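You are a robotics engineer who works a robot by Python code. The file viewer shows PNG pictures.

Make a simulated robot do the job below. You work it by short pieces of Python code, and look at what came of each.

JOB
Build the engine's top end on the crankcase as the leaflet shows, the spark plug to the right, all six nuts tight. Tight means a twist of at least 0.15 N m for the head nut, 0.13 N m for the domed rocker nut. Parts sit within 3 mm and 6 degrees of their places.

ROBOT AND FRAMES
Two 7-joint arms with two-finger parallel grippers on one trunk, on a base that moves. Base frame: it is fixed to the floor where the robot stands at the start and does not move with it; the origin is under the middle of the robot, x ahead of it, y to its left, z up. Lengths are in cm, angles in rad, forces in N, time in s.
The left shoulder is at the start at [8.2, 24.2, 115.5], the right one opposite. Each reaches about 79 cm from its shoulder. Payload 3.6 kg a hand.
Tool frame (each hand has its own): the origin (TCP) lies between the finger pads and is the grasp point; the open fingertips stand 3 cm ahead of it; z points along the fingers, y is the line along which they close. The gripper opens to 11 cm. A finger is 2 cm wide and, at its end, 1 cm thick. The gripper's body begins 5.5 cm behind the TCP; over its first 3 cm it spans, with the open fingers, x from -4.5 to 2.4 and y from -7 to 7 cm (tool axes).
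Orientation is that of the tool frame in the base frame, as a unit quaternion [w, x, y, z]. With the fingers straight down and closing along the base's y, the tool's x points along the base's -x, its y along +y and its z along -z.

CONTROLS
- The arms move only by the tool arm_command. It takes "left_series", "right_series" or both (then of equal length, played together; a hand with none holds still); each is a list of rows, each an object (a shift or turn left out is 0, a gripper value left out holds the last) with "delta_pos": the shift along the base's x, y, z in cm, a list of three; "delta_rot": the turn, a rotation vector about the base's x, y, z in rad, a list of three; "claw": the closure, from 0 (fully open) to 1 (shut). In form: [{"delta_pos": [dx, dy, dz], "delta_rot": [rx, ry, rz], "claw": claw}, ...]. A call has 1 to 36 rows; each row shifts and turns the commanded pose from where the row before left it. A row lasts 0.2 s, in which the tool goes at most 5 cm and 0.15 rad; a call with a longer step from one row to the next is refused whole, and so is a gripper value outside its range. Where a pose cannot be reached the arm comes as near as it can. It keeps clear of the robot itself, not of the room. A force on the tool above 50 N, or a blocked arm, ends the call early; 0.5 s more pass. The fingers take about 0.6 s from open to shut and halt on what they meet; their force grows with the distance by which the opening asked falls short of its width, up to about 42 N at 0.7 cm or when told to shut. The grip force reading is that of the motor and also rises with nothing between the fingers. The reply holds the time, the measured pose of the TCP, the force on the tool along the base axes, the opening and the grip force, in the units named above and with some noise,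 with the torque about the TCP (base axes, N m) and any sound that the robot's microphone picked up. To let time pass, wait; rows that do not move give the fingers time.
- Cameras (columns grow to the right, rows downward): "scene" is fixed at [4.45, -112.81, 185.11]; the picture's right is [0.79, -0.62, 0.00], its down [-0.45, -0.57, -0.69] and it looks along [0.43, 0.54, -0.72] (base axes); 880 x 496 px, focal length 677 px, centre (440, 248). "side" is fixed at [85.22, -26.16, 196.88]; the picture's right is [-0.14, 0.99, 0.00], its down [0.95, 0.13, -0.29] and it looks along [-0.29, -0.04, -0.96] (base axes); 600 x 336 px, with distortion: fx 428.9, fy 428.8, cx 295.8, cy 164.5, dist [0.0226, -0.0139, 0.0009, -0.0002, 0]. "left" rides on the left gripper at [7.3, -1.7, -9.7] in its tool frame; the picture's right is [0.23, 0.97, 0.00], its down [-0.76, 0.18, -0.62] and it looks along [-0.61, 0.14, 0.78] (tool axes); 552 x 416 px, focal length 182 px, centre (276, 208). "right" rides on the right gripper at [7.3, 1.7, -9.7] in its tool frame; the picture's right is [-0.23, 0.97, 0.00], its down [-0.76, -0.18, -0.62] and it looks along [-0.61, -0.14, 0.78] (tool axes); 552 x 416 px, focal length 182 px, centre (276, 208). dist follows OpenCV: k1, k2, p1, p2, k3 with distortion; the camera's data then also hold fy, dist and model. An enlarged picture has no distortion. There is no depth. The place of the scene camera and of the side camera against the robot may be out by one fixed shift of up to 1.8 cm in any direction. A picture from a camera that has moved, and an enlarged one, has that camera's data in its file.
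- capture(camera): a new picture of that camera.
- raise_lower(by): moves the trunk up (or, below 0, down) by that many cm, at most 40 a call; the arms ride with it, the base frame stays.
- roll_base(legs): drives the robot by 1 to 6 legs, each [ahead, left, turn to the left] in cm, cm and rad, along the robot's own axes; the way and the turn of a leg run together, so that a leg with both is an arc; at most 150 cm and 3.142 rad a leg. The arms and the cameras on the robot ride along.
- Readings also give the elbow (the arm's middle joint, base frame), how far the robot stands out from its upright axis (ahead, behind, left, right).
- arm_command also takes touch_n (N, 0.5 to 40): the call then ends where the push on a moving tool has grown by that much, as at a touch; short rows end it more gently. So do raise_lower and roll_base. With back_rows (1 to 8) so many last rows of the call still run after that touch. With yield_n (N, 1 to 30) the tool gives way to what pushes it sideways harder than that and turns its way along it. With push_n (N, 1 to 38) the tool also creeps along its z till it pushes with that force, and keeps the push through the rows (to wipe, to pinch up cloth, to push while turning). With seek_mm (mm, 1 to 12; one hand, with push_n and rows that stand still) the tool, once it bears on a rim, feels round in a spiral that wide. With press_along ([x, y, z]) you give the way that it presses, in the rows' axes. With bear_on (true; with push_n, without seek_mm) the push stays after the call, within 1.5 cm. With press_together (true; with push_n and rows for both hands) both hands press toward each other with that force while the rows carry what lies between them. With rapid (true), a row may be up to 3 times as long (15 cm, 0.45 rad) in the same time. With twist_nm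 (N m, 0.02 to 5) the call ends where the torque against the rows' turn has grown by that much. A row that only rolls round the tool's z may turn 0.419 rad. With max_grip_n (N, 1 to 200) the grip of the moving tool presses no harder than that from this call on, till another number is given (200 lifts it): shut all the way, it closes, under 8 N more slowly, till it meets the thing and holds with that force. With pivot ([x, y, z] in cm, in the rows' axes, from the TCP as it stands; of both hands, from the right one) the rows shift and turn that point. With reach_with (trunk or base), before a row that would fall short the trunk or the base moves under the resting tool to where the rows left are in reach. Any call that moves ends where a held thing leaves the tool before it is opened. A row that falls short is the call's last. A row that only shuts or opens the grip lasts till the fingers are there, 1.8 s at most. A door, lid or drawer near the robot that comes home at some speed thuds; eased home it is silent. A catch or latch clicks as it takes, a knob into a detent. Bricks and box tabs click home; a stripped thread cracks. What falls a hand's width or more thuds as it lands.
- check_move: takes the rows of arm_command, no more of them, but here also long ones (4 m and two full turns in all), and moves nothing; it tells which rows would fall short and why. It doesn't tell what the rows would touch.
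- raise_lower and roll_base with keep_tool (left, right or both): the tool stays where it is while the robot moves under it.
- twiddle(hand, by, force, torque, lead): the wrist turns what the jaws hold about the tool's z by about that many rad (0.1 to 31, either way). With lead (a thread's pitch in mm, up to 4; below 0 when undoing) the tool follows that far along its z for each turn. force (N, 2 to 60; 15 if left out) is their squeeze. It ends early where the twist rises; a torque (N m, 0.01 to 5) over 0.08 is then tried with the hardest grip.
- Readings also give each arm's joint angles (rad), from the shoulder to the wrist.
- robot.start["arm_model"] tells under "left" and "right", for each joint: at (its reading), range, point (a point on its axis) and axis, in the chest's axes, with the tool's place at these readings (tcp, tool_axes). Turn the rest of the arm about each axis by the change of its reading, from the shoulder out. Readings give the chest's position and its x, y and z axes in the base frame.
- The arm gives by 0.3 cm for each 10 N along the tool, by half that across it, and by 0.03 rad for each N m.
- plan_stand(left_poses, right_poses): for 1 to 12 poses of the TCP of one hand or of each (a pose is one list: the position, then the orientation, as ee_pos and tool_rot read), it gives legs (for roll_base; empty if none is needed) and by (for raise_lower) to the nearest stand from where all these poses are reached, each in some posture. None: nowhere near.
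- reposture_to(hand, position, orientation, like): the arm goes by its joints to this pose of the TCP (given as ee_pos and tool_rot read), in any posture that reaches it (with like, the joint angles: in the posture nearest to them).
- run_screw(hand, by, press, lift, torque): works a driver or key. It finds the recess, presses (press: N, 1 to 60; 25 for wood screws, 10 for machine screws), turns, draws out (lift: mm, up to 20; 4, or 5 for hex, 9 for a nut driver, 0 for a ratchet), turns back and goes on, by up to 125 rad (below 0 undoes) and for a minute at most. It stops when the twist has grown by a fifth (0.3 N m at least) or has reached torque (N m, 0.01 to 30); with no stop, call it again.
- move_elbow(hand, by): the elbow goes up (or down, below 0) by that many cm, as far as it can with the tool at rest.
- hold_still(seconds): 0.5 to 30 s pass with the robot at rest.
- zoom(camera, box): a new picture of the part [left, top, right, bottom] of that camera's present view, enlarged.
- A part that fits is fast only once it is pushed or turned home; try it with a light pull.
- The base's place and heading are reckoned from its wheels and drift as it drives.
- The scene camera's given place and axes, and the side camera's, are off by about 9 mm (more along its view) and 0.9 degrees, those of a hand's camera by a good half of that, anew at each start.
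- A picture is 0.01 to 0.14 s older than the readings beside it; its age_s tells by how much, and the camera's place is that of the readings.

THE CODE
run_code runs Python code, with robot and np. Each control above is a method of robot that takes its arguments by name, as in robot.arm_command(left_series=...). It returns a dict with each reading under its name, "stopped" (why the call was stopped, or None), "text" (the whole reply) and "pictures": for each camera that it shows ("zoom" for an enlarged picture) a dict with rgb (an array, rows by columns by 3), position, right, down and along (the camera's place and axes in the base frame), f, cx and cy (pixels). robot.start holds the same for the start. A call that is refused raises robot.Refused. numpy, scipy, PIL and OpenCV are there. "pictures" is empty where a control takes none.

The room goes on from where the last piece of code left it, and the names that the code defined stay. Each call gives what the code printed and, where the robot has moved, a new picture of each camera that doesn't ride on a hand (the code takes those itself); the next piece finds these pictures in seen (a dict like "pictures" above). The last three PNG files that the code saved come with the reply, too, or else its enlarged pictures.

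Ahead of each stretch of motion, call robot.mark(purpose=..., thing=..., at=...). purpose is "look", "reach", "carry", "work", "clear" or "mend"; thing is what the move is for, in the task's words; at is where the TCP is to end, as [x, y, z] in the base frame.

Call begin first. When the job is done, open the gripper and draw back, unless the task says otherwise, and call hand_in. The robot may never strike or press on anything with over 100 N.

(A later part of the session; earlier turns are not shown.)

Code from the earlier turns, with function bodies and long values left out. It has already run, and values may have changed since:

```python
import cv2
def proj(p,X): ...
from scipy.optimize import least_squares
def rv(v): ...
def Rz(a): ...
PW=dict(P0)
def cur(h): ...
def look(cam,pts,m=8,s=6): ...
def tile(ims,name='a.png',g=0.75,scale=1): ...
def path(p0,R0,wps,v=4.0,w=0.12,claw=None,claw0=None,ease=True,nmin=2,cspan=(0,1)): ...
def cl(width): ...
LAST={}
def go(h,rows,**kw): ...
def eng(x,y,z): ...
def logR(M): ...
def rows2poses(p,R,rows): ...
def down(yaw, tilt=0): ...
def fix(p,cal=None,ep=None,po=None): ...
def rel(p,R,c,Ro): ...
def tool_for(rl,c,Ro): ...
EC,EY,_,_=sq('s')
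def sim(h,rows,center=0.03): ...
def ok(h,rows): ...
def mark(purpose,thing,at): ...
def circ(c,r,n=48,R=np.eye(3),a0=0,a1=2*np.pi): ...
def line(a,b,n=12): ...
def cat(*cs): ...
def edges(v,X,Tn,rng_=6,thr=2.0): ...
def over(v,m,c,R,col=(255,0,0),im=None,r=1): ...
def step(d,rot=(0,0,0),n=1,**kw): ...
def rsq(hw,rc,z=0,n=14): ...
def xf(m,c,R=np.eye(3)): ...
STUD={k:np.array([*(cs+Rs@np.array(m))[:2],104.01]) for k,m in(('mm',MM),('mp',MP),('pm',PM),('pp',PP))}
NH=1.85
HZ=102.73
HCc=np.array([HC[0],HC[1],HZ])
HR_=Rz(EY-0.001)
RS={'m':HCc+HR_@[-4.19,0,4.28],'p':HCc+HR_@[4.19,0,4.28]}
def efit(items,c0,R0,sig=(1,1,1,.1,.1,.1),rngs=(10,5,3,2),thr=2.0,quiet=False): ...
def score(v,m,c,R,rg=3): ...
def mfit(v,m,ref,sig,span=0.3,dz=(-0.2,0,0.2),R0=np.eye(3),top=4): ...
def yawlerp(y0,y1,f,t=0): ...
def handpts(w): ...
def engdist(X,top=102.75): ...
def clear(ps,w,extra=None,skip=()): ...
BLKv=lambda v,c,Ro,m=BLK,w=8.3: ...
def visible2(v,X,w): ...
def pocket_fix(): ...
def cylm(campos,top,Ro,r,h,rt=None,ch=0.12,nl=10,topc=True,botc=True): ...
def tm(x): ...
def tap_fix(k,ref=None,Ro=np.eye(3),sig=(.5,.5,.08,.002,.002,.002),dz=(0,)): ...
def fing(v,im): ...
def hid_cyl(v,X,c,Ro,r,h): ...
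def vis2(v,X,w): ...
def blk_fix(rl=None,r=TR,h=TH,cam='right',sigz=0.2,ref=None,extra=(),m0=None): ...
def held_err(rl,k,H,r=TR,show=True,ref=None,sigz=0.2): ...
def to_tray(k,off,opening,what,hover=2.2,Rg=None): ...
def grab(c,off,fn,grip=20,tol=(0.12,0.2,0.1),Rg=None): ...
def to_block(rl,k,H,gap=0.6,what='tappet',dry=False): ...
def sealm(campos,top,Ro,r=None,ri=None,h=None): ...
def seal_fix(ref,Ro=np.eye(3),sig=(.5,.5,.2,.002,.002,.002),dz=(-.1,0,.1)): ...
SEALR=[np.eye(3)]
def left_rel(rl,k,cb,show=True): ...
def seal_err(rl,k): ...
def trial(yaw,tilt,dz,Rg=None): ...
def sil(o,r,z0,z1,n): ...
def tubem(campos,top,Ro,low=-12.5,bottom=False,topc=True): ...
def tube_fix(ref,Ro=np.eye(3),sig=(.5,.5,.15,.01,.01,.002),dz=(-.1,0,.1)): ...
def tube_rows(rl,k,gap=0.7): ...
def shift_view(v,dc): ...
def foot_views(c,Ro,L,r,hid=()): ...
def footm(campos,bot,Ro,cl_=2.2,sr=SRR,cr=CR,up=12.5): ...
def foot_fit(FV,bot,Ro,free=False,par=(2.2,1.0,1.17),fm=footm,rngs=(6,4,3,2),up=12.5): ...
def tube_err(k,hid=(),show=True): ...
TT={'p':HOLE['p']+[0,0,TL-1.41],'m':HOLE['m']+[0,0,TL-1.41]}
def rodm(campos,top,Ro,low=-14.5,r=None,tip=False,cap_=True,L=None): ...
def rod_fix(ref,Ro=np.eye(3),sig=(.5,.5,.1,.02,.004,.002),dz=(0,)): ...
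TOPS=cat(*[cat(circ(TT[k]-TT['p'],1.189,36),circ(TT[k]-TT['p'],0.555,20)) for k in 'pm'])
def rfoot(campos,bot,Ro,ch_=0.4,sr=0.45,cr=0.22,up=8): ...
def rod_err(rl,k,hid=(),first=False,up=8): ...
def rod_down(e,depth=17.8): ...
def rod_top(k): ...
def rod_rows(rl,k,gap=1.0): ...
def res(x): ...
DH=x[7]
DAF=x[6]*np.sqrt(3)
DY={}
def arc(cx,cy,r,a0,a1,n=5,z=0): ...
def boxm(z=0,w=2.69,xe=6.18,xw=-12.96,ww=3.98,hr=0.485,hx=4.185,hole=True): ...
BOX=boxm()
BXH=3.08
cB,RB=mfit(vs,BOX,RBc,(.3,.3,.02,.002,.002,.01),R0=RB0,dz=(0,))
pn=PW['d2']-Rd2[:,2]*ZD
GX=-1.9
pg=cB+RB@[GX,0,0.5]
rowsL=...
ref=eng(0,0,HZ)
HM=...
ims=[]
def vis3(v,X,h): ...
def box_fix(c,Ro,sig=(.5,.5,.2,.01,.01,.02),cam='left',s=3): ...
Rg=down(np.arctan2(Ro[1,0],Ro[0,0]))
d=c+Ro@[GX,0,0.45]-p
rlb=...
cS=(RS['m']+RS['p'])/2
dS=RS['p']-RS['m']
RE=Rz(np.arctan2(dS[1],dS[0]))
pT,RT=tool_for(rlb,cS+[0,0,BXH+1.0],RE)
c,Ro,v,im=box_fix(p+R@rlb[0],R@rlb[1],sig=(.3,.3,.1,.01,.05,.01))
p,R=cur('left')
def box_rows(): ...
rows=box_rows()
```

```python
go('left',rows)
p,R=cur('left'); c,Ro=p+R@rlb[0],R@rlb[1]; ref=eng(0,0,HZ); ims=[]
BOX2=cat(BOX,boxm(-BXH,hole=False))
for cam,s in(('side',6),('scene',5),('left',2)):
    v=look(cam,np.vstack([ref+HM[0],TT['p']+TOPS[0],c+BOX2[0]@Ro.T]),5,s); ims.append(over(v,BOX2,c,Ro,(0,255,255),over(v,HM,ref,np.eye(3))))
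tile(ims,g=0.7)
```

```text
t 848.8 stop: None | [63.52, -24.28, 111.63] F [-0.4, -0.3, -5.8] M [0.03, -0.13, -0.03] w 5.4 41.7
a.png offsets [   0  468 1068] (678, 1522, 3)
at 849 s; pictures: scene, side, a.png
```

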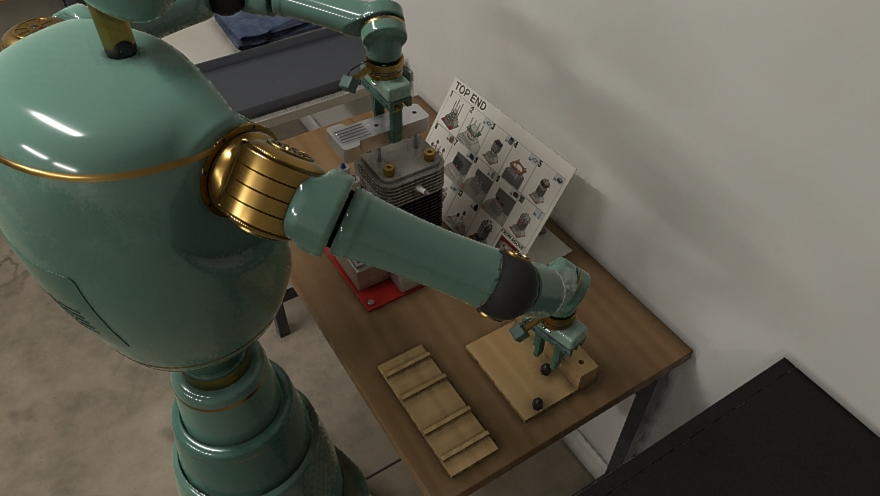

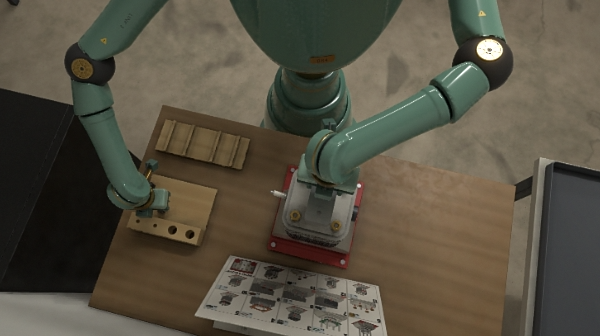

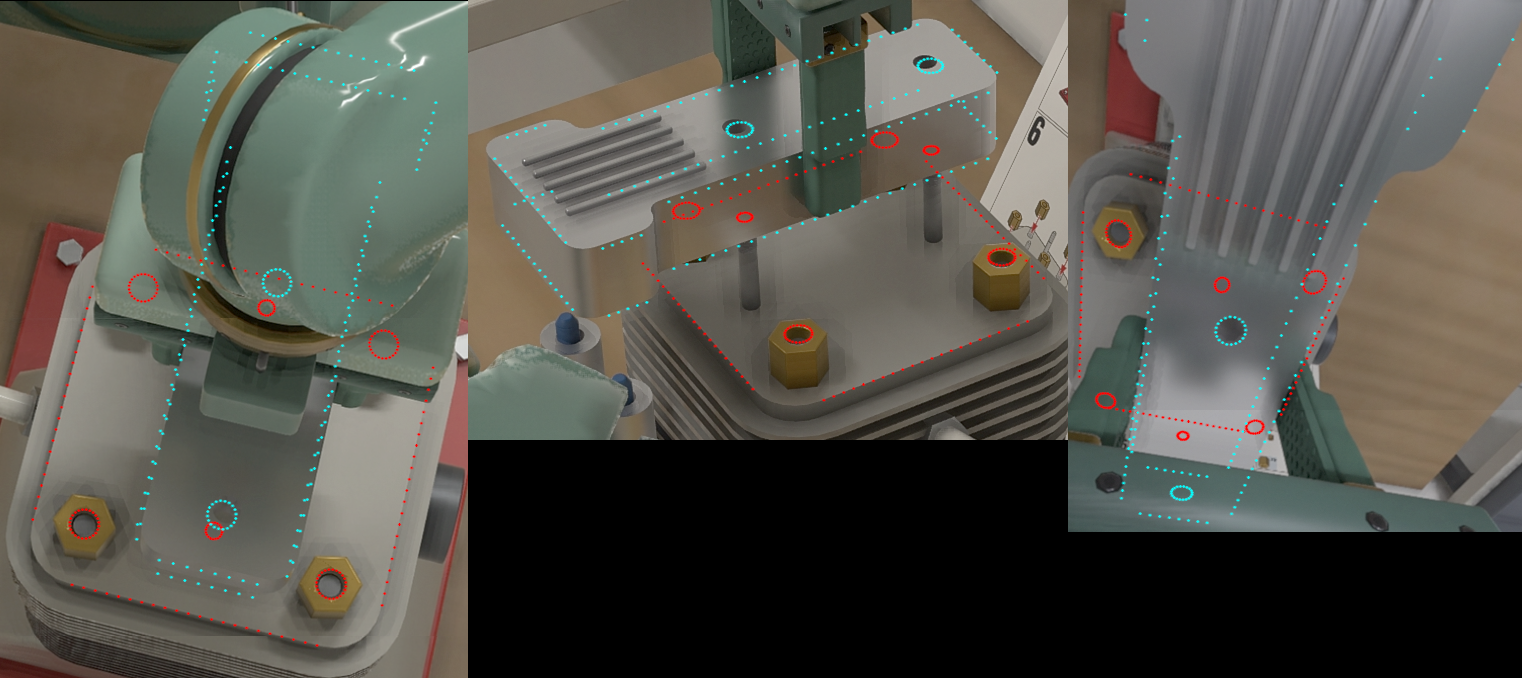

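```python
def hid_box(v,X,c,Ro,mg=0.12):
    o=Ro.T@(fix(v)['position']-c); Q=(X-c)@Ro; hid=np.zeros(len(X),bool)
    for lo,hi in(([-13-mg,-2.69-mg,-BXH-mg],[6.18+mg,2.69+mg,mg]),([-13-mg,-3.98-mg,-BXH-mg],[-9.4+mg,3.98+mg,mg])):
        d=Q-o; t1=(np.array(lo)-o)/d; t2=(np.array(hi)-o)/d; a=np.minimum(t1,t2).max(1); b=np.maximum(t1,t2).min(1); hid|=(a<b)&(a<0.9995)&(b>0)
    return hid
BOX2=cat(BOX,boxm(-BXH,hole=False),*[arc(5.28,s*1.79,0.9,min(0,s*np.pi/2)+.15,max(0,s*np.pi/2)+.1,4,z) for s in(1,-1) for z in(0,-BXH)])
def box_err(c=None,Ro=None,cams=('side','scene')):
    if c is None: p,R=cur('left'); c,Ro=p+R@rlb[0],R@rlb[1]
    ref=eng(0,0,HZ); V=[]
    for cam in cams:
        v=look(cam,np.vstack([ref+HM[0],c+BOX2[0]@Ro.T]),5,6); cp=fix(v)['position']
        m=cat(HM,*[xf(sil(cp-RS[k],0.375,-4.0,-1.6,10),RS[k]-ref) for k in RS]) if cam=='scene' else HM
        X=ref+m[0]; k=~hid_box(v,X,c,Ro)&vis3(v,X,'left'); m=(m[0][k],m[1][k]); ch,_=efit([(v,m)],ref,np.eye(3),sig=(.2,.2,.002,.001,.001,.001),rngs=(4,3,2),quiet=True); print(cam,'head offset',ch-ref)
        X=c+BOX2[0]@Ro.T; k=~hid_box(v,X,c,Ro,-0.06)&vis3(v,X,'left'); V.append((v,ch-ref,(BOX2[0][k],BOX2[1][k]),over(v,m,ch,np.eye(3))))
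    x=np.zeros(6); sg=np.array([.3,.3,.3,.006,.006,.01])
    def pts(x,dc,m): Rr=rv(x[3:])@Ro; return c+x[:3]+dc+m[0]@Rr.T,m[1]@Rr.T
    for rg in(8,6,4,3,2):
        E=[edges(v,*pts(x,dc,m),rg,1.0) for v,dc,m,_ in V]; fs=max(.6,rg/5)
        def res(x):
            r=np.concatenate([(((proj(fix(v),pts(x,dc,m)[0])-e[0])*e[1]).sum(1))[e[2]] for (v,dc,m,_),e in zip(V,E)])
            return np.concatenate([np.sign(r)*fs*np.sqrt(np.log1p((r/fs)**2)),x/sg])
        s=least_squares(res,x,x_scale=sg); x=s.x
    r=s.fun[:-6]; print('n',len(r),'med %.2f'%np.median(np.abs(r)),'vs readings',x[:3],np.degrees(x[3:]))
    c2,R2=c+x[:3],rv(x[3:])@Ro
    for k,sx in(('m',-4.19),('p',4.19)): print(' stud',k,'- hole bottom',Rz(-EY)@(RS[k]-(c2+R2@[sx,0,-BXH])))
    print(' rot to go',np.degrees(Rz(-EY)@logR(RE@R2.T)))
    tile([over(v,(pts(x,dc,m)[0],None),np.zeros(3),np.eye(3),(0,255,255),im) for v,dc,m,im in V],g=0.7,scale=1.4)
    return c2,R2
c2,R2=box_err()
# the hand camera's own reading
p,R=cur('left'); c,Ro=p+R@rlb[0],R@rlb[1]; v=look('left',np.vstack([ref+HM[0]]),10,5); X=ref+HM[0]; k=~hid_box(v,X,c,Ro,0.2)&vis3(v,X,'left'); m=(HM[0][k],HM[1][k])
ch,Rh=mfit(v,m,ref,(.4,.4,.05,.002,.002,.004),dz=(0,)); print('left cam: studs - holes',Rz(-EY)@(cS+ch-ref-(c+Ro@[0,0,-BXH]))); tile([over(v,m,ch,Rh)],'b.png',g=0.7)
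```

```text
side head offset [-0.007  0.    -0.   ]
scene head offset [ 0.015 -0.008 -0.   ]
n 149 med 0.12 vs readings [-0.175  0.117  0.165] [ 0.031 -0.022  0.348]
 stud m - hole bottom [ 0.099 -0.233 -1.038]
 stud p - hole bottom [ 0.1   -0.263 -0.944]
 rot to go [-0.177 -0.647 -0.207]
a.png offsets [  0 468] (678, 1188, 3)
mfit score 0.56 offset [ 0.043 -0.007 -0.01 ] [ 0.019 -0.007  0.027]
left cam: studs - holes [-0.042 -0.152 -0.836]
b.png offsets [0] (765, 765, 3)
at 849 s; pictures: a.png, b.png
```

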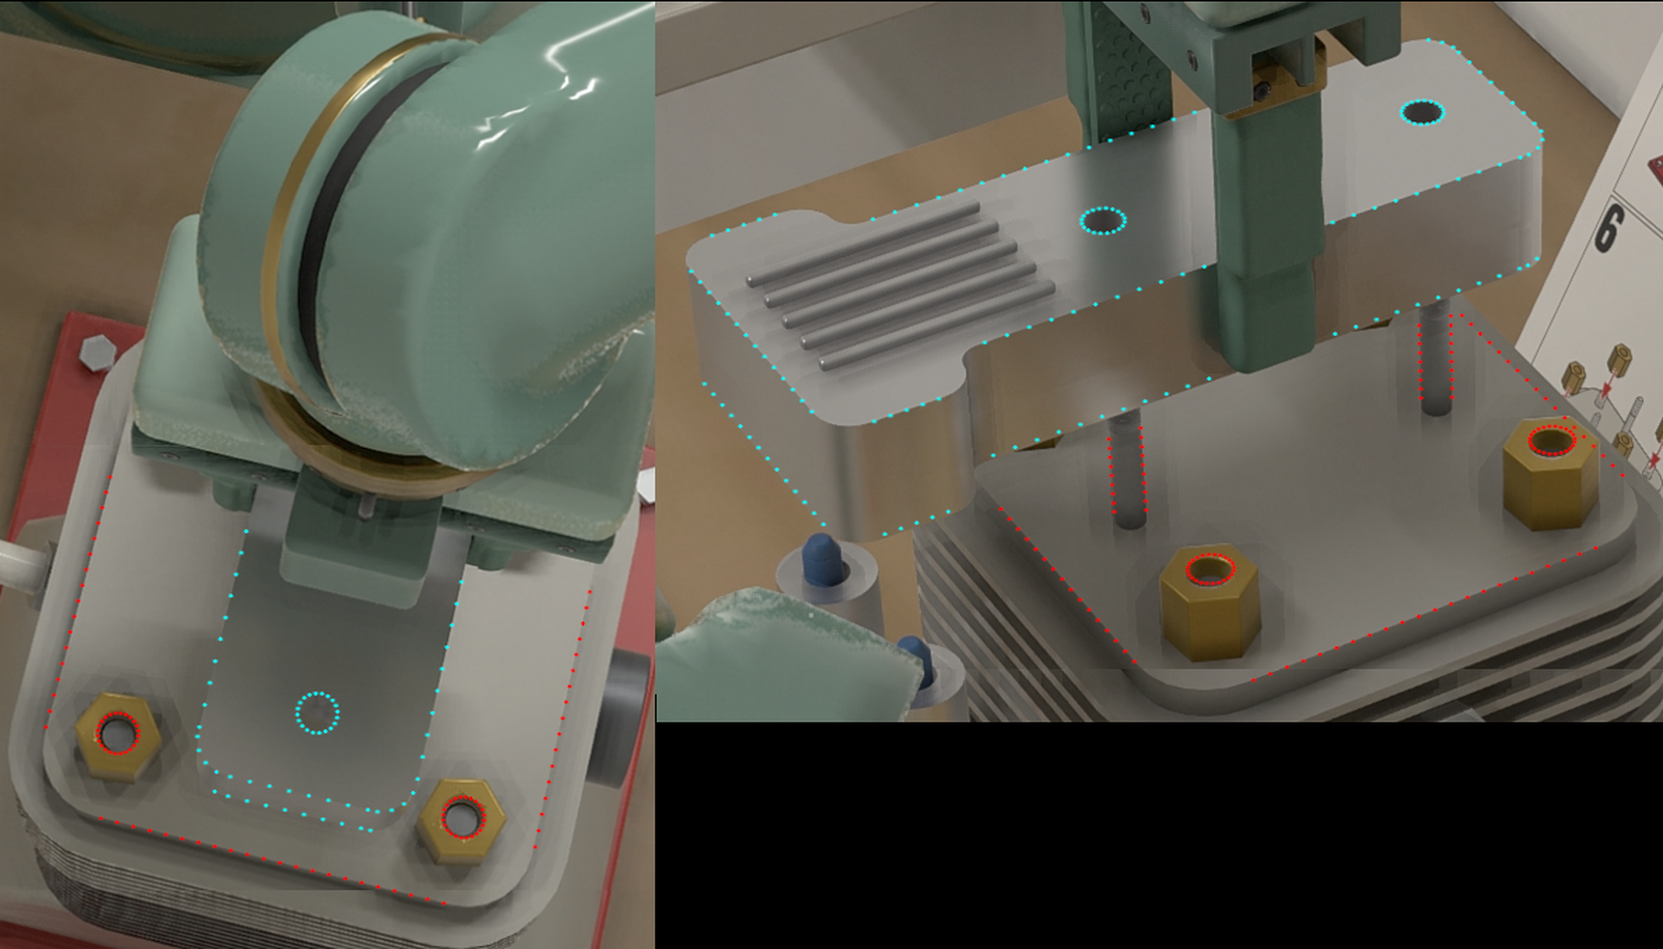

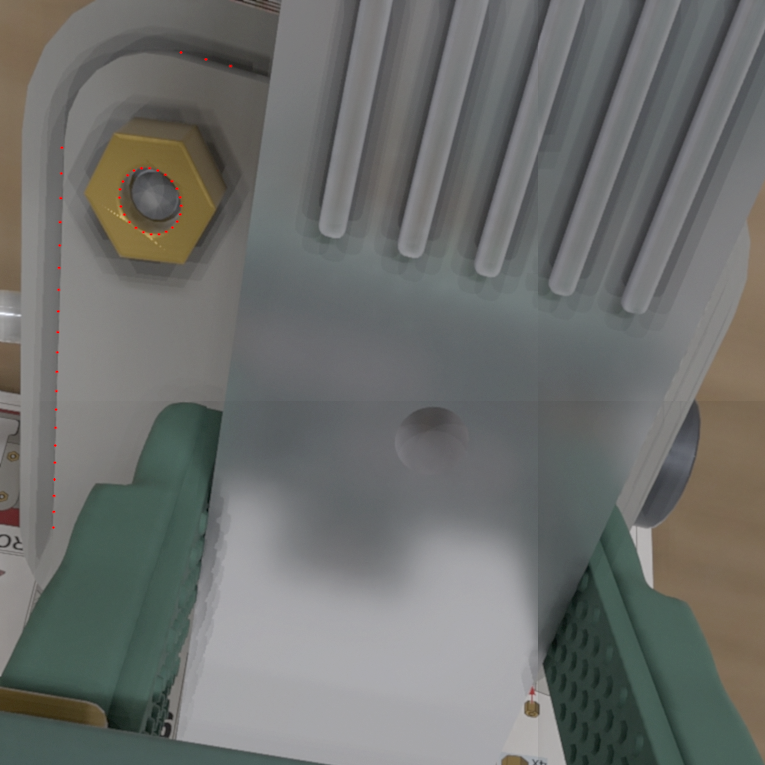

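```python
p,R=cur('left'); rot=logR(RE@R2.T)*0.85; bc=c2+R2@[0,0,-BXH]; e=Rz(EY)@np.array([0.06,-0.22,-0.99])
d=np.array([e[0]*.8,e[1]*.8,e[2]+0.3])+np.cross(rot,p-bc)
go('left',step(d*[1,1,.6],rot)+step(d*[0,0,.4])+[{},{}]); c2,R2=box_err()
def left_chk():
    p,R=cur('left'); c,Ro=p+R@rlb[0],R@rlb[1]; v=look('left',np.vstack([ref+HM[0]]),10,5); X=ref+HM[0]; k=~hid_box(v,X,c,Ro,0.2)&vis3(v,X,'left'); m=(HM[0][k],HM[1][k])
    ch,Rh=mfit(v,m,ref,(.4,.4,.05,.002,.002,.004),dz=(0,)); print('left cam: studs - holes',Rz(-EY)@(cS+ch-ref-(c+Ro@[0,0,-BXH]))); return v
v=left_chk()
```

```text
t 849.7 stop: None | [63.44, -24.62, 110.92] F [0.8, 0.9, -6.4] M [-0.02, -0.16, 0.0] w 5.4 41.7
side head offset [-0.012 -0.014 -0.   ]
scene head offset [ 0.01  -0.012 -0.   ]
n 150 med 0.13 vs readings [-0.074  0.028 -0.125] [0.146 0.087 0.173]
 stud m - hole bottom [ 0.054  0.067 -0.324]
 stud p - hole bottom [ 0.054  0.08  -0.288]
 rot to go [-0.067 -0.249  0.087]
a.png offsets [  0 462] (672, 1176, 3)
mfit score 0.78 offset [0.041 0.007 0.005] [ 0.016 -0.002 -0.05 ]
left cam: studs - holes [ 0.012  0.112 -0.427]
at 850 s; pictures: scene, side, a.png
```

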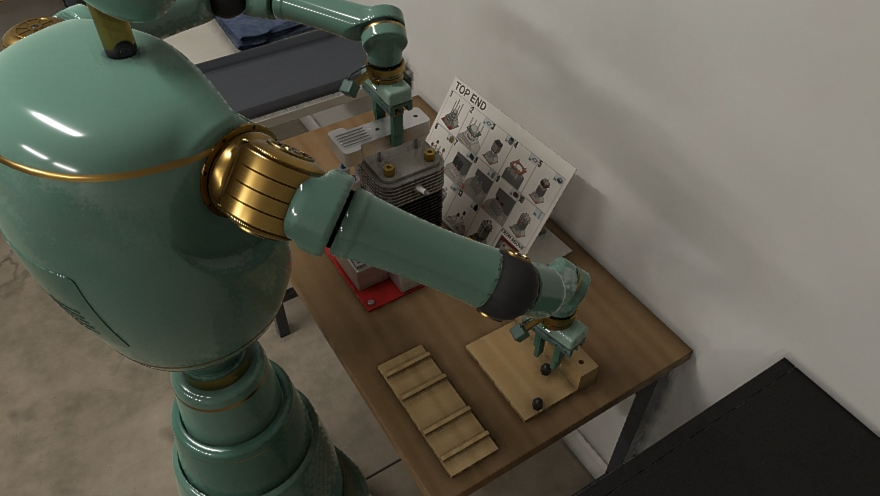

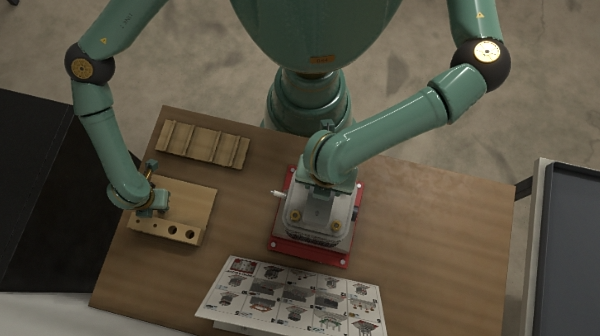

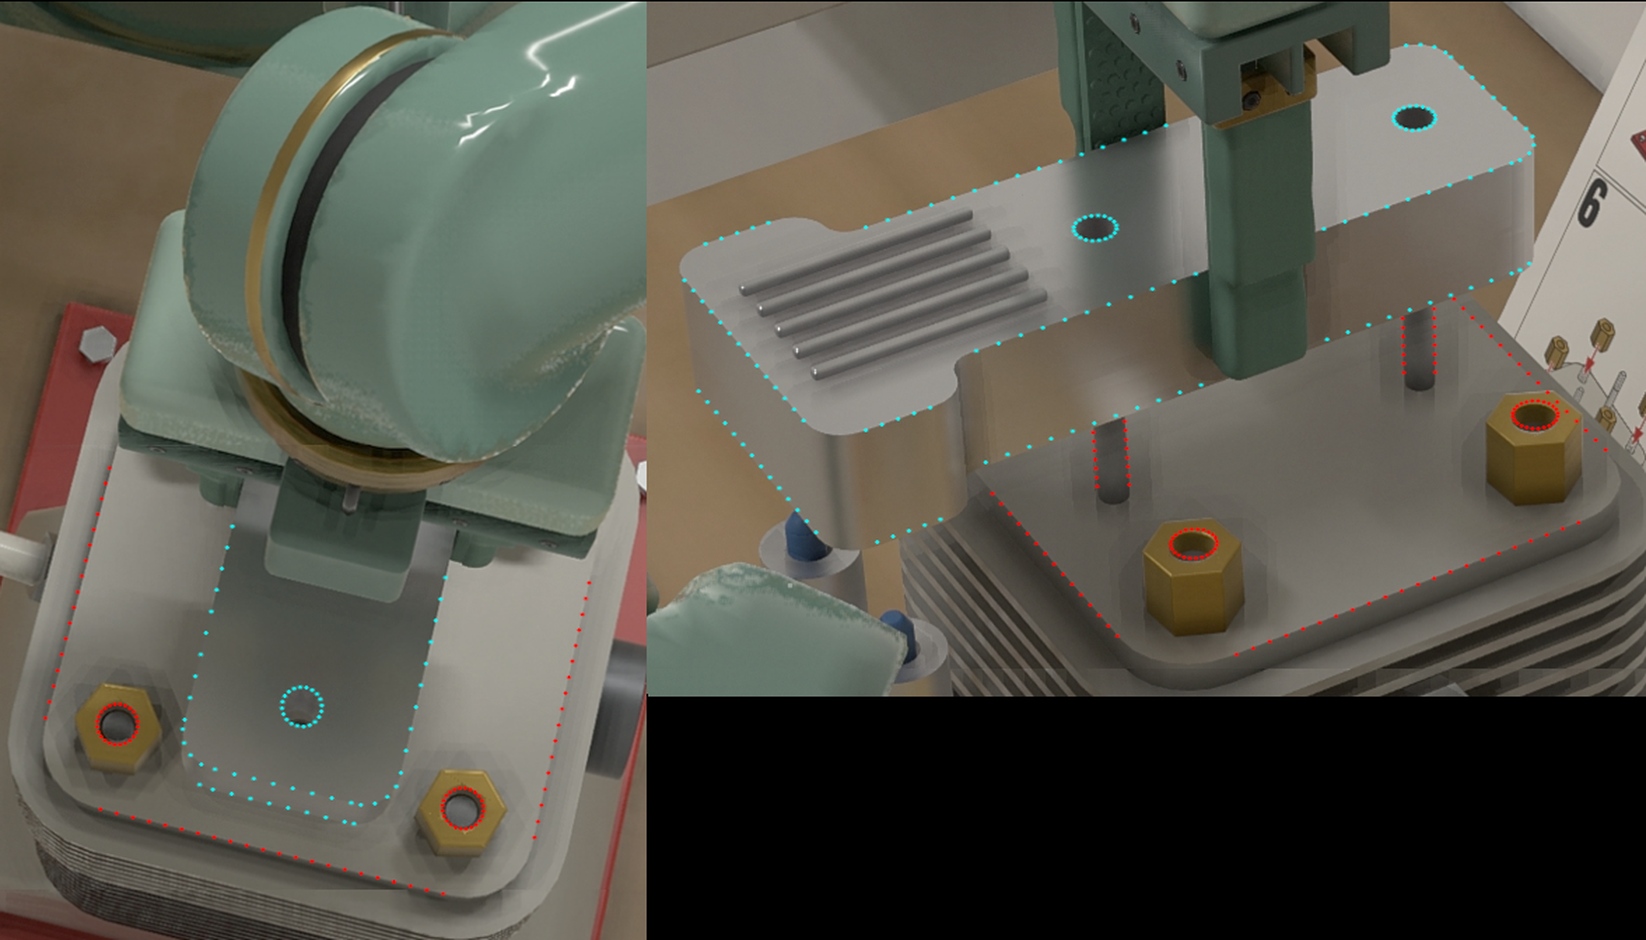

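```python
e=Rz(EY)@np.array([0.04,0.08,0])
r=go('left',step([e[0]*.8,e[1]*.8,-0.1])+step([0,0,-0.6],n=4)+step([0,0,-2.6],n=6)+[{}],touch_n=4); c2,R2=box_err()
```

```text
t 852.3 stop: None | [63.53, -24.37, 107.72] F [0.5, -1.1, -6.8] M [-0.02, -0.1, -0.01] w 5.4 42.0
side head offset [-0.017 -0.012 -0.   ]
scene head offset [-0.041 -0.003 -0.   ]
n 145 med 0.16 vs readings [-0.057  0.003 -0.018] [0.159 0.223 0.362]
 stud m - hole bottom [-0.012 -0.099  2.856]
 stud p - hole bottom [-0.012 -0.113  2.909]
 rot to go [-0.055 -0.363 -0.093]
a.png offsets [  0 462] (642, 1170, 3)
at 852 s; pictures: scene, side, a.png
```

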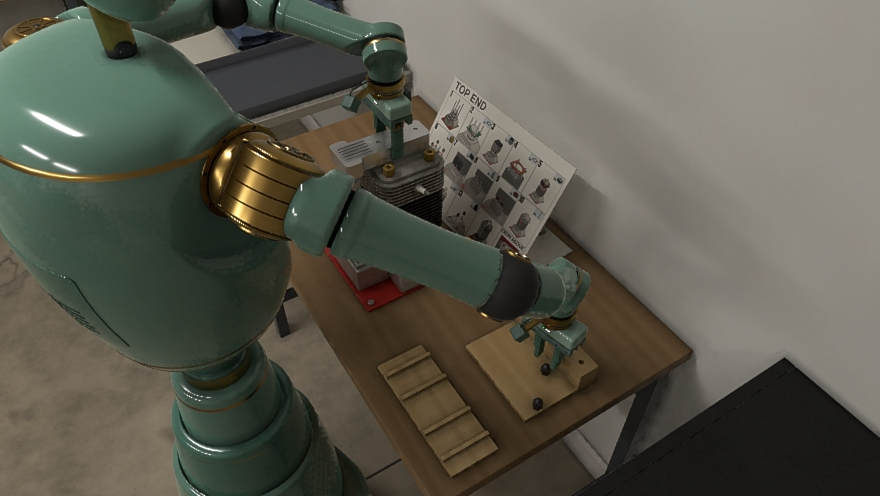

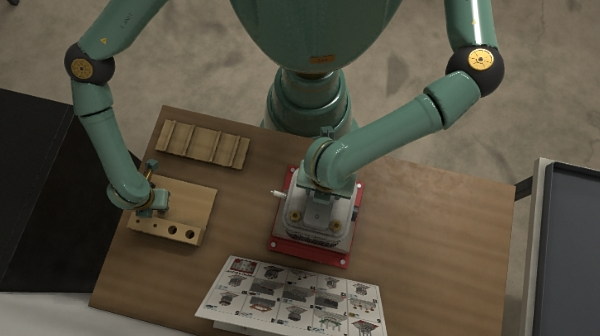

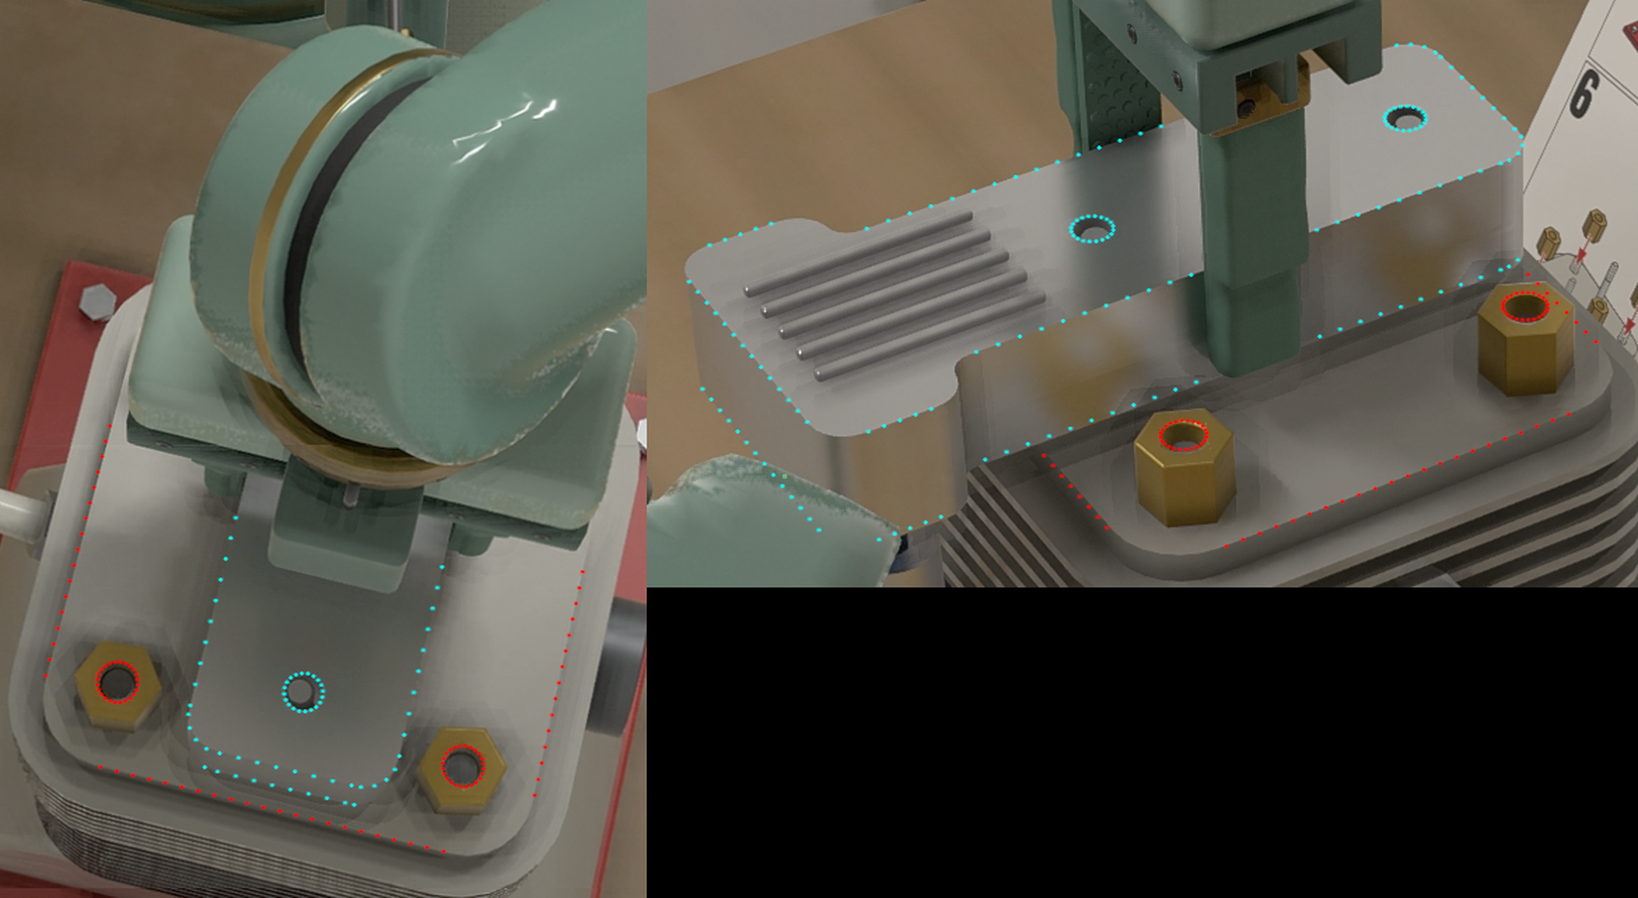

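```python
e=Rz(EY)@np.array([0.0,-0.1,0])
r=go('left',step([e[0]*.7,e[1]*.7,-0.2],Rz(EY)@np.radians([0,-0.2,0]))+step([0,0,-1.0],n=5)+step([0,0,-0.6],n=5),touch_n=6); c2,R2=box_err(); print(LAST['left_mean force'] if 'left_mean force' in r else '')
```

```text
t 854.9 stop: stopped in row 10 (left hand): the force on the tool changed by as much as was asked; the commanded pose now lies on the row's line, as far along as the tool got | [63.47, -24.54, 106.45] F [0.5, -0.4, -3.6] M [0.08, -0.01, -0.01] w 5.4 42.4
side head offset [-0.019 -0.011 -0.   ]
scene head offset [-0.006 -0.01  -0.   ]
n 144 med 0.15 vs readings [-0.132  0.    -0.073] [0.156 0.113 0.114]
 stud m - hole bottom [-0.013  0.075  4.18 ]
 stud p - hole bottom [-0.013  0.078  4.184]
 rot to go [-0.087 -0.029  0.022]
a.png offsets [  0 462] (630, 1158, 3)
at 855 s; pictures: scene, side, a.png
```

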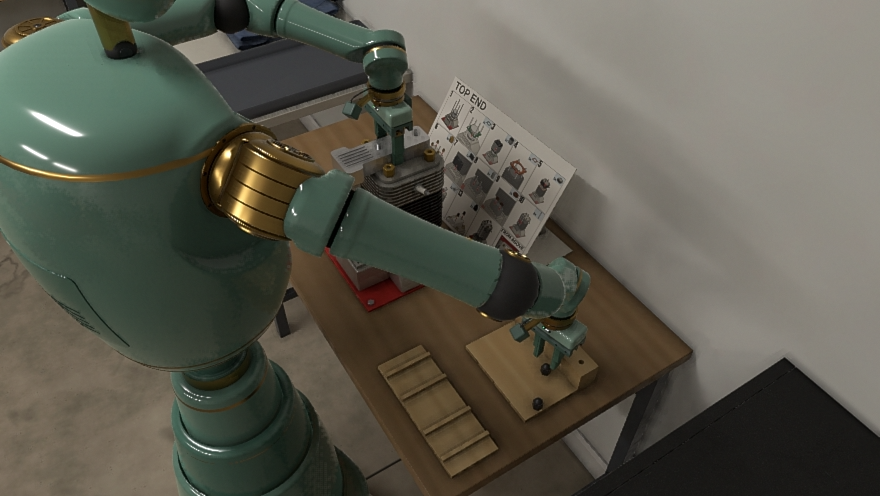

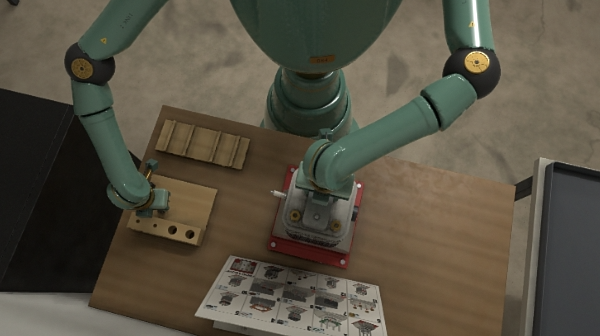

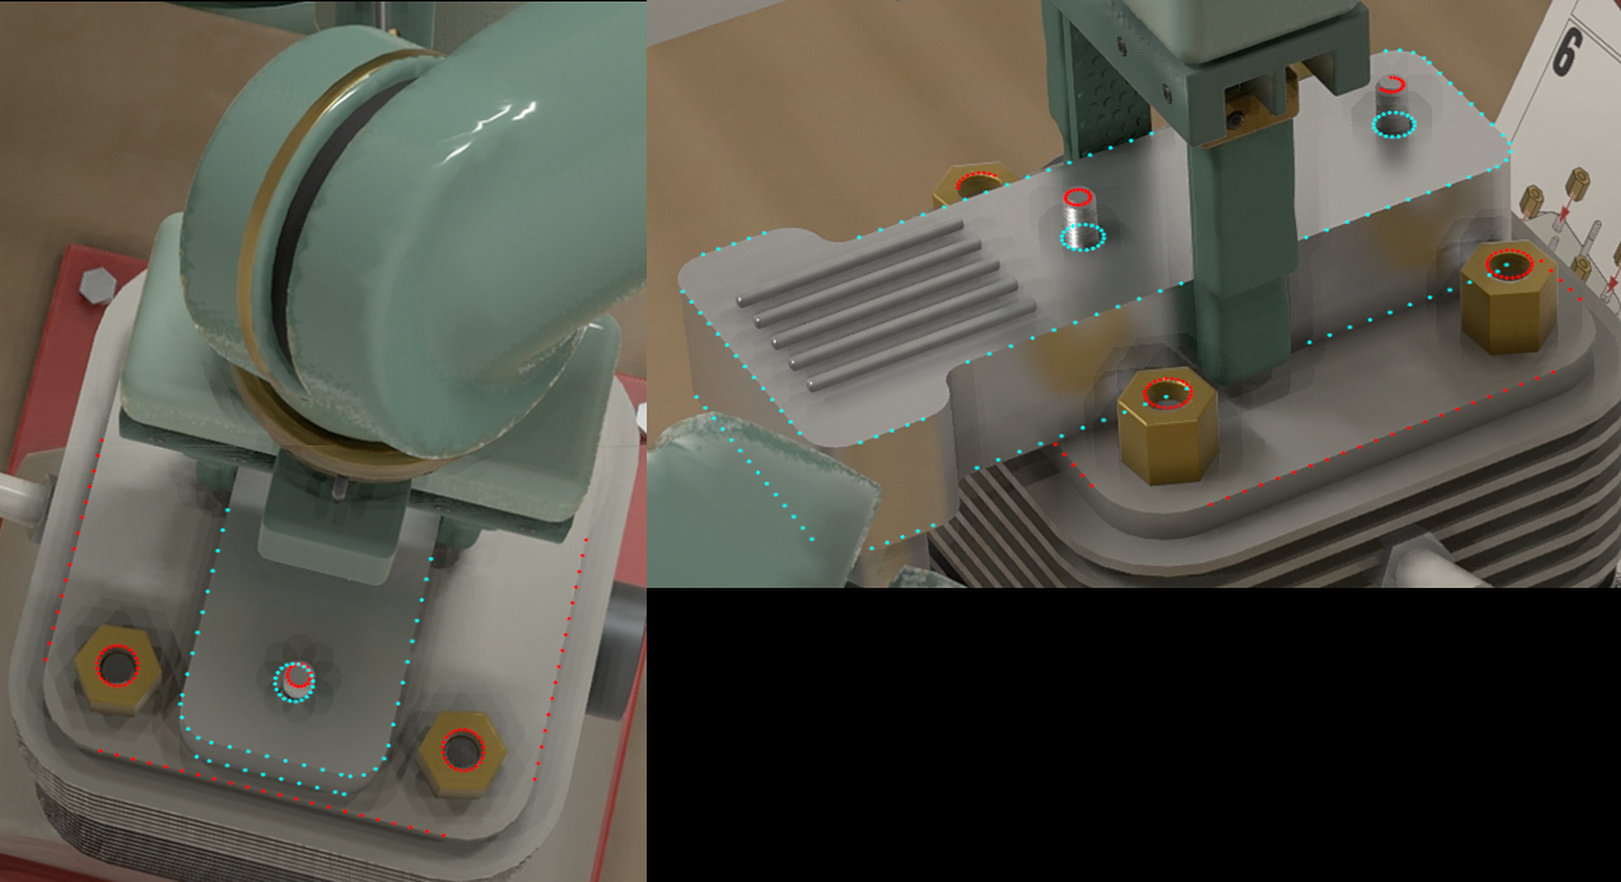

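```python
p,R=cur('left'); pk=np.array([56,3,113]); mark('clear','rocker box',pk)
go('left',[{'claw':cl(6.5)},{}])
pre=step([0,0,0.9])+step([0,0,1.8])+step([0,0,2.2]); p1=p+[0,0,4.9]
rows=pre+path(p1,R,[(p1+[-0.3,2.5,1.5],R),([59.5,-9,113.5],Rz(0.3)@R),(pk,Rz(0.6)@R)],v=4.2)
assert ok('left',rows); sim('left',rows); go('left',rows)
c2,R2=box_err(c2,R2); BXC,BXR=c2,R2
def domem(campos,top,Ro):
    """hex top centre as origin; corner along x"""
    o=Ro.T@(campos-top); r=DAF/np.sqrt(3); V=[np.array([r*np.cos(a),r*np.sin(a),0]) for a in np.arange(7)*np.pi/3]; ms=[]
    vis=[(o[:2]-(V[i]+V[i+1])[:2]/2)@(V[i]+V[i+1])[:2]>0.8 for i in range(6)]
    for i in range(6):
        a,b=V[i]*.88+V[i+1]*.12,V[i]*.12+V[i+1]*.88
        if vis[i]: ms+=[line(a,b,6),line(a-[0,0,DH],b-[0,0,DH],7)]
        if vis[i]!=vis[i-1]: ms.append(line(V[i]-[0,0,.15],V[i]-[0,0,DH-.1],7))
    w=o-[0,0,DZ]; w/=np.linalg.norm(w); u=np.cross([0,0,1],w); u/=np.linalg.norm(u); t=np.cross(w,u); t*=np.sign(t[2])
    ms.append(circ([0,0,DZ],DR,16,R=np.stack([u,t,w],1),a0=0.5,a1=np.pi-0.35))
    return cat(*ms)
DZ,DR=0.0,0.85
def dome_fix(ref,Ro,sig=(.5,.5,.15,.002,.002,.05),dz=(-.1,0,.1)):
    p,R=cur('right'); v=look('right',np.array([ref,ref-[0,0,DH],p+R@[1,1.8,3],p+R@[1,-1.8,3],p+R@[-1,0,1.5]]),18,6)
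    m=domem(fix(v)['position'],ref,Ro); k=vis2(v,ref+m[0]@Ro.T,LAST['right_gripper_width']+0.1); m=(m[0][k],m[1][k])
    c,Ro=mfit(v,m,ref,sig,R0=Ro,dz=dz); SEALR[0]=Ro; return c,v,over(v,m,c,Ro)
c,v,im=dome_fix(PW['d2'],Rz(DY['d2'])); p,R=cur('right'); print(R.T@(c-p)); tile([v,fing(v,im)],'b.png',g=0.55,scale=1.5)
```

```text
t 855.5 stop: None | [63.22, -24.5, 106.48] F [-0.5, 0.6, 0.5] M [-0.01, -0.02, -0.01] w 6.51 0.1
model: err 0.00 margin 0.25 [ 1.81  0.82 -1.89  1.77 -1.97  1.64 -2.47]
t 858.4 stop: None | [56.04, 2.92, 112.79] F [0.1, 0.5, 1.1] M [0.0, 0.01, 0.0] w 6.51 0.0
side head offset [-0.018 -0.002 -0.   ]
scene head offset [-0.029 -0.001 -0.   ]
n 206 med 0.13 vs readings [ 0.006 -0.009 -0.003] [ 0.099 -0.028 -0.072]
 stud m - hole bottom [-0.02   0.073  4.184]
 stud p - hole bottom [-0.02   0.087  4.185]
 rot to go [-0.188 -0.013  0.094]
a.png offsets [  0 462] (630, 1164, 3)
mfit score 0.59 offset [ 0.033 -0.103  0.109] [ 0.001 -0.01  -1.18 ]
[-0.077 -0.254  5.329]
b.png offsets [  0 492] (456, 984, 3)
at 858 s; pictures: scene, side, a.png, b.png
```

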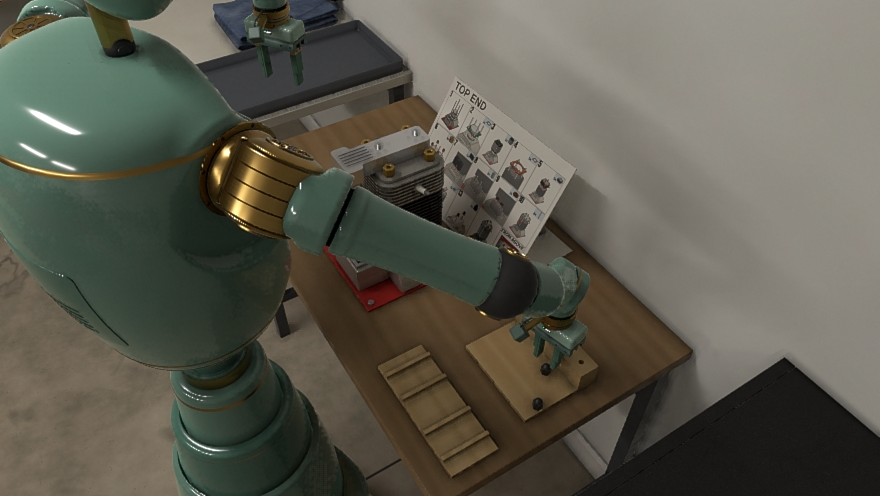

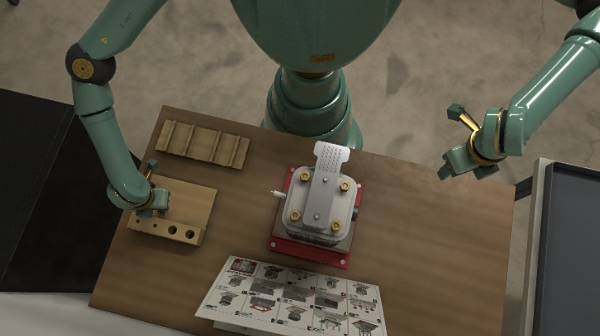

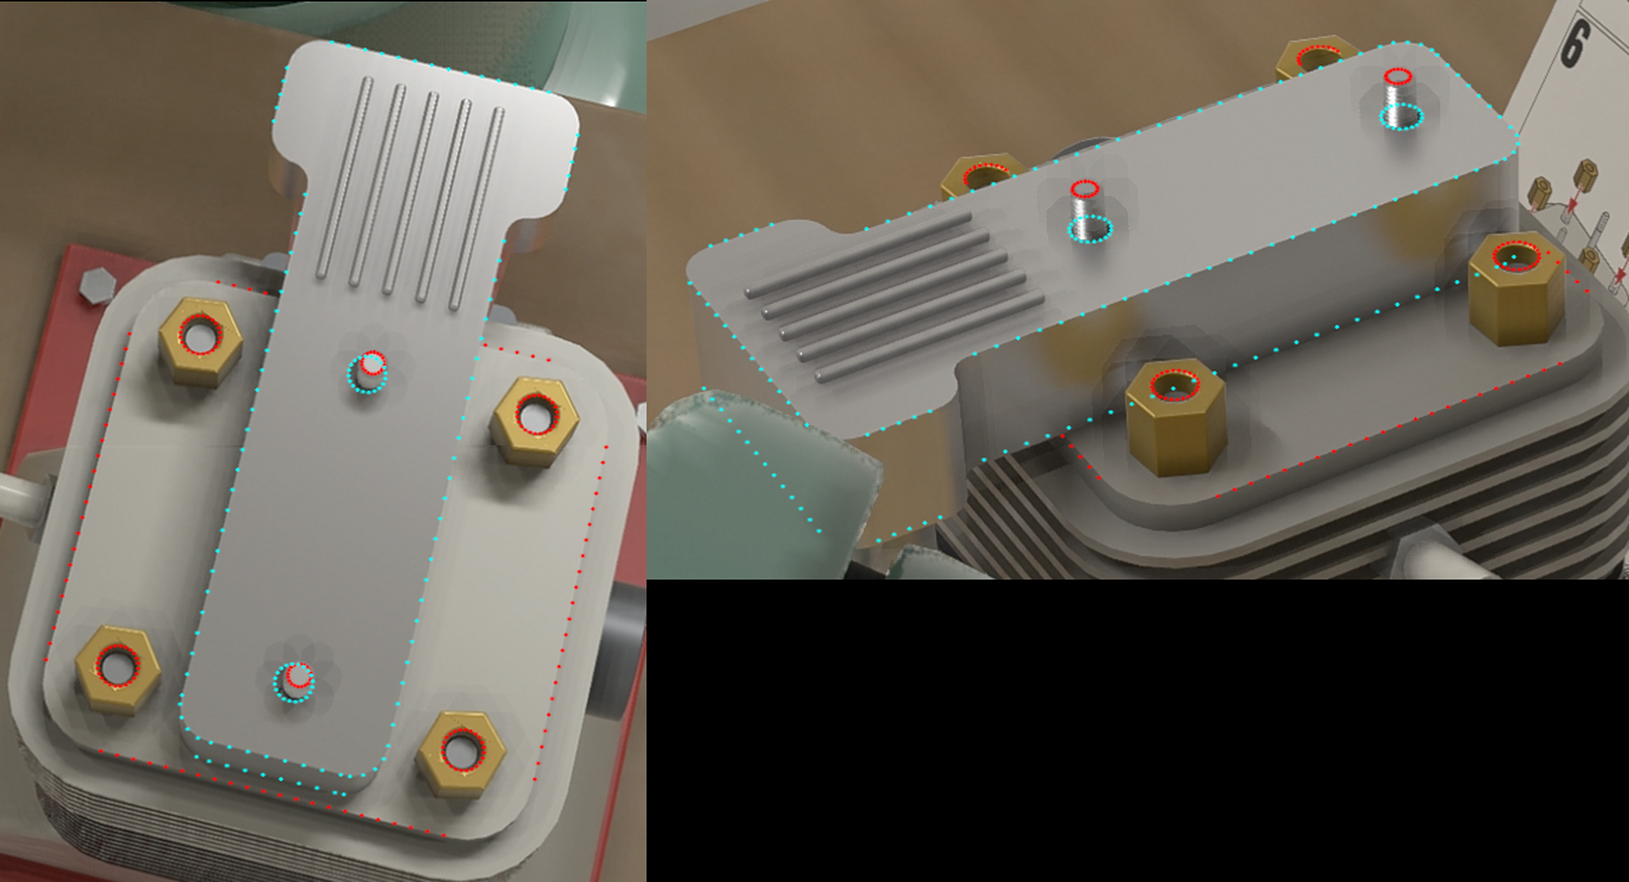

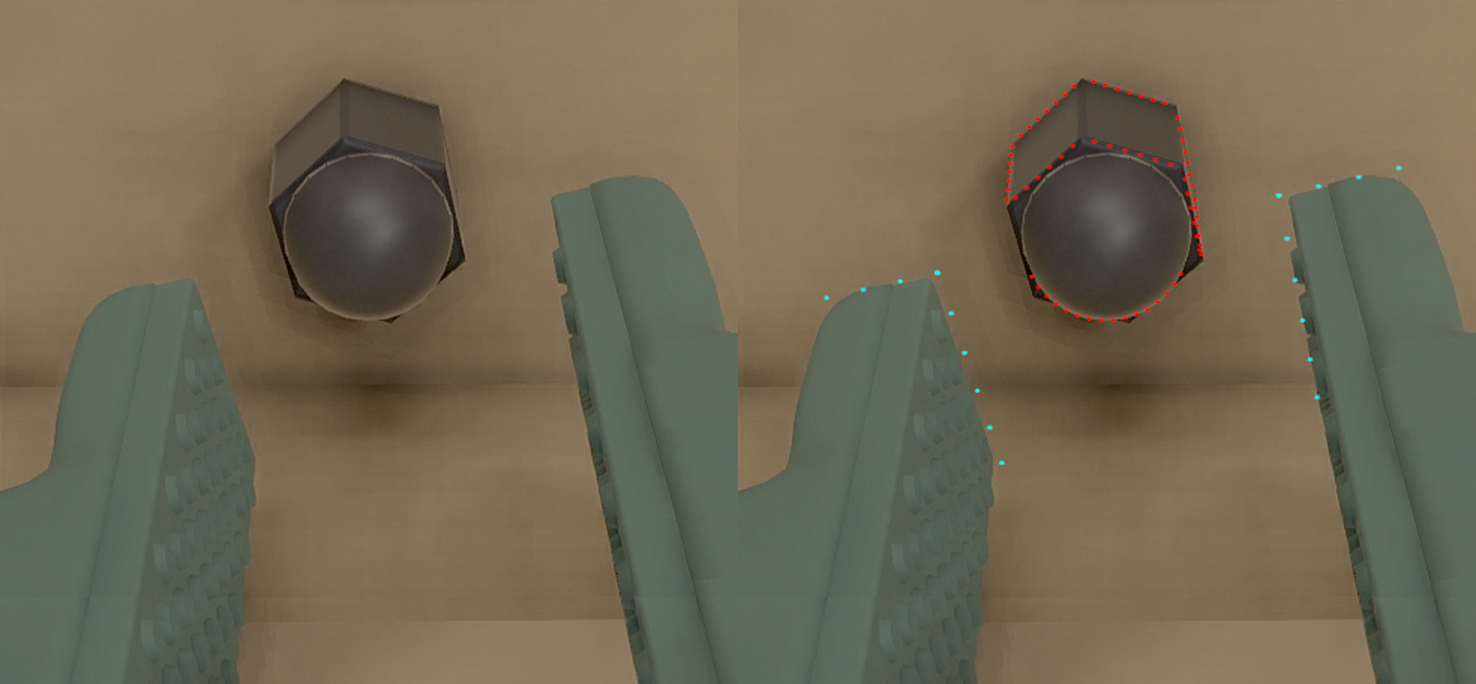

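```python
zs=[]
for i in range(4):
    c,v,im=dome_fix(PW['d2'],Rz(DY['d2']),sig=(.5,.5,.5,.002,.002,.05)); p,R=cur('right'); zs.append([*c,*(R.T@(c-p))])
zs=np.array(zs); print(zs.round(3),zs.mean(0))
ZD=2.0; Rd2=down(np.arctan2(SEALR[0][1,0],SEALR[0][0,0])); c=zs.mean(0)[:3]; p,R=cur('right'); d=R@zs.mean(0)[3:]-Rd2[:,2]*ZD; print(d)
mark('reach','domed rocker nut',p+d)
go('right',step([d[0]*.6,d[1]*.6,d[2]*.3],logR(Rd2@R.T))+step([d[0]*.2,d[1]*.2,d[2]*.45])+step([0,0,d[2]*.25])+[{}])
zs=[]
for i in range(4):
    c,v,im=dome_fix(c,SEALR[0],sig=(.5,.5,.5,.002,.002,.05)); p,R=cur('right'); zs.append([*c,*(R.T@(c-p))])
zs=np.array(zs); print(zs.round(3),zs.mean(0))
vs_=look('scene',np.array([c,c-[0,0,DH],p+R@[2,2,0],p+R@[-2,-2,3]]),6,6); im2=over(vs_,domem(fix(vs_)['position'],c,SEALR[0]),c,SEALR[0])
tile([fing(v,im),cv2.resize(fing(vs_,im2),None,fx=2,fy=2)],g=0.55,scale=1.5)
```

```text
mfit score 0.63 offset [ 0.026 -0.096  0.132] [ 0.004 -0.007 -0.859]
mfit score 0.62 offset [ 0.023 -0.098  0.139] [ 0.005 -0.009 -1.032]
mfit score 0.59 offset [ 0.016 -0.096  0.149] [-0.002 -0.013 -1.202]
mfit score 0.63 offset [ 0.016 -0.098  0.148] [ 0.001 -0.007 -1.291]
[[ 67.568 -68.715  76.667  -0.071  -0.246   5.305]
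 [ 67.565 -68.717  76.673  -0.068  -0.248   5.299]
 [ 67.558 -68.715  76.683  -0.061  -0.245   5.289]
 [ 67.558 -68.716  76.683  -0.061  -0.246   5.289]] [ 67.562 -68.716  76.677  -0.065  -0.246   5.295]
[ 0.08  -0.204 -3.297]
t 859.4 stop: None | [67.51, -68.8, 78.62] F [-1.0, -0.7, 0.7] M [0.0, -0.01, -0.02] w 2.96 0.1
mfit score 0.58 offset [-0.053  0.013 -0.081] [-0.    -0.003  0.117]
mfit score 0.61 offset [ 0.087 -0.003 -0.107] [-0.001 -0.002  1.039]
mfit score 0.62 offset [-0.003  0.    -0.   ] [-0.001 -0.01   0.191]
mfit score 0.60 offset [-0.002 -0.     0.002] [-0.002 -0.009  0.041]
[[ 67.509 -68.702  76.596  -0.067   0.007   1.974]
 [ 67.597 -68.706  76.488  -0.153  -0.006   2.082]
 [ 67.594 -68.705  76.488  -0.15   -0.005   2.082]
 [ 67.592 -68.705  76.49   -0.148  -0.005   2.08 ]] [ 67.573 -68.705  76.515  -0.129  -0.002   2.054]
a.png offsets [  0 492] (438, 972, 3)
at 859 s; pictures: scene, side, a.png
```

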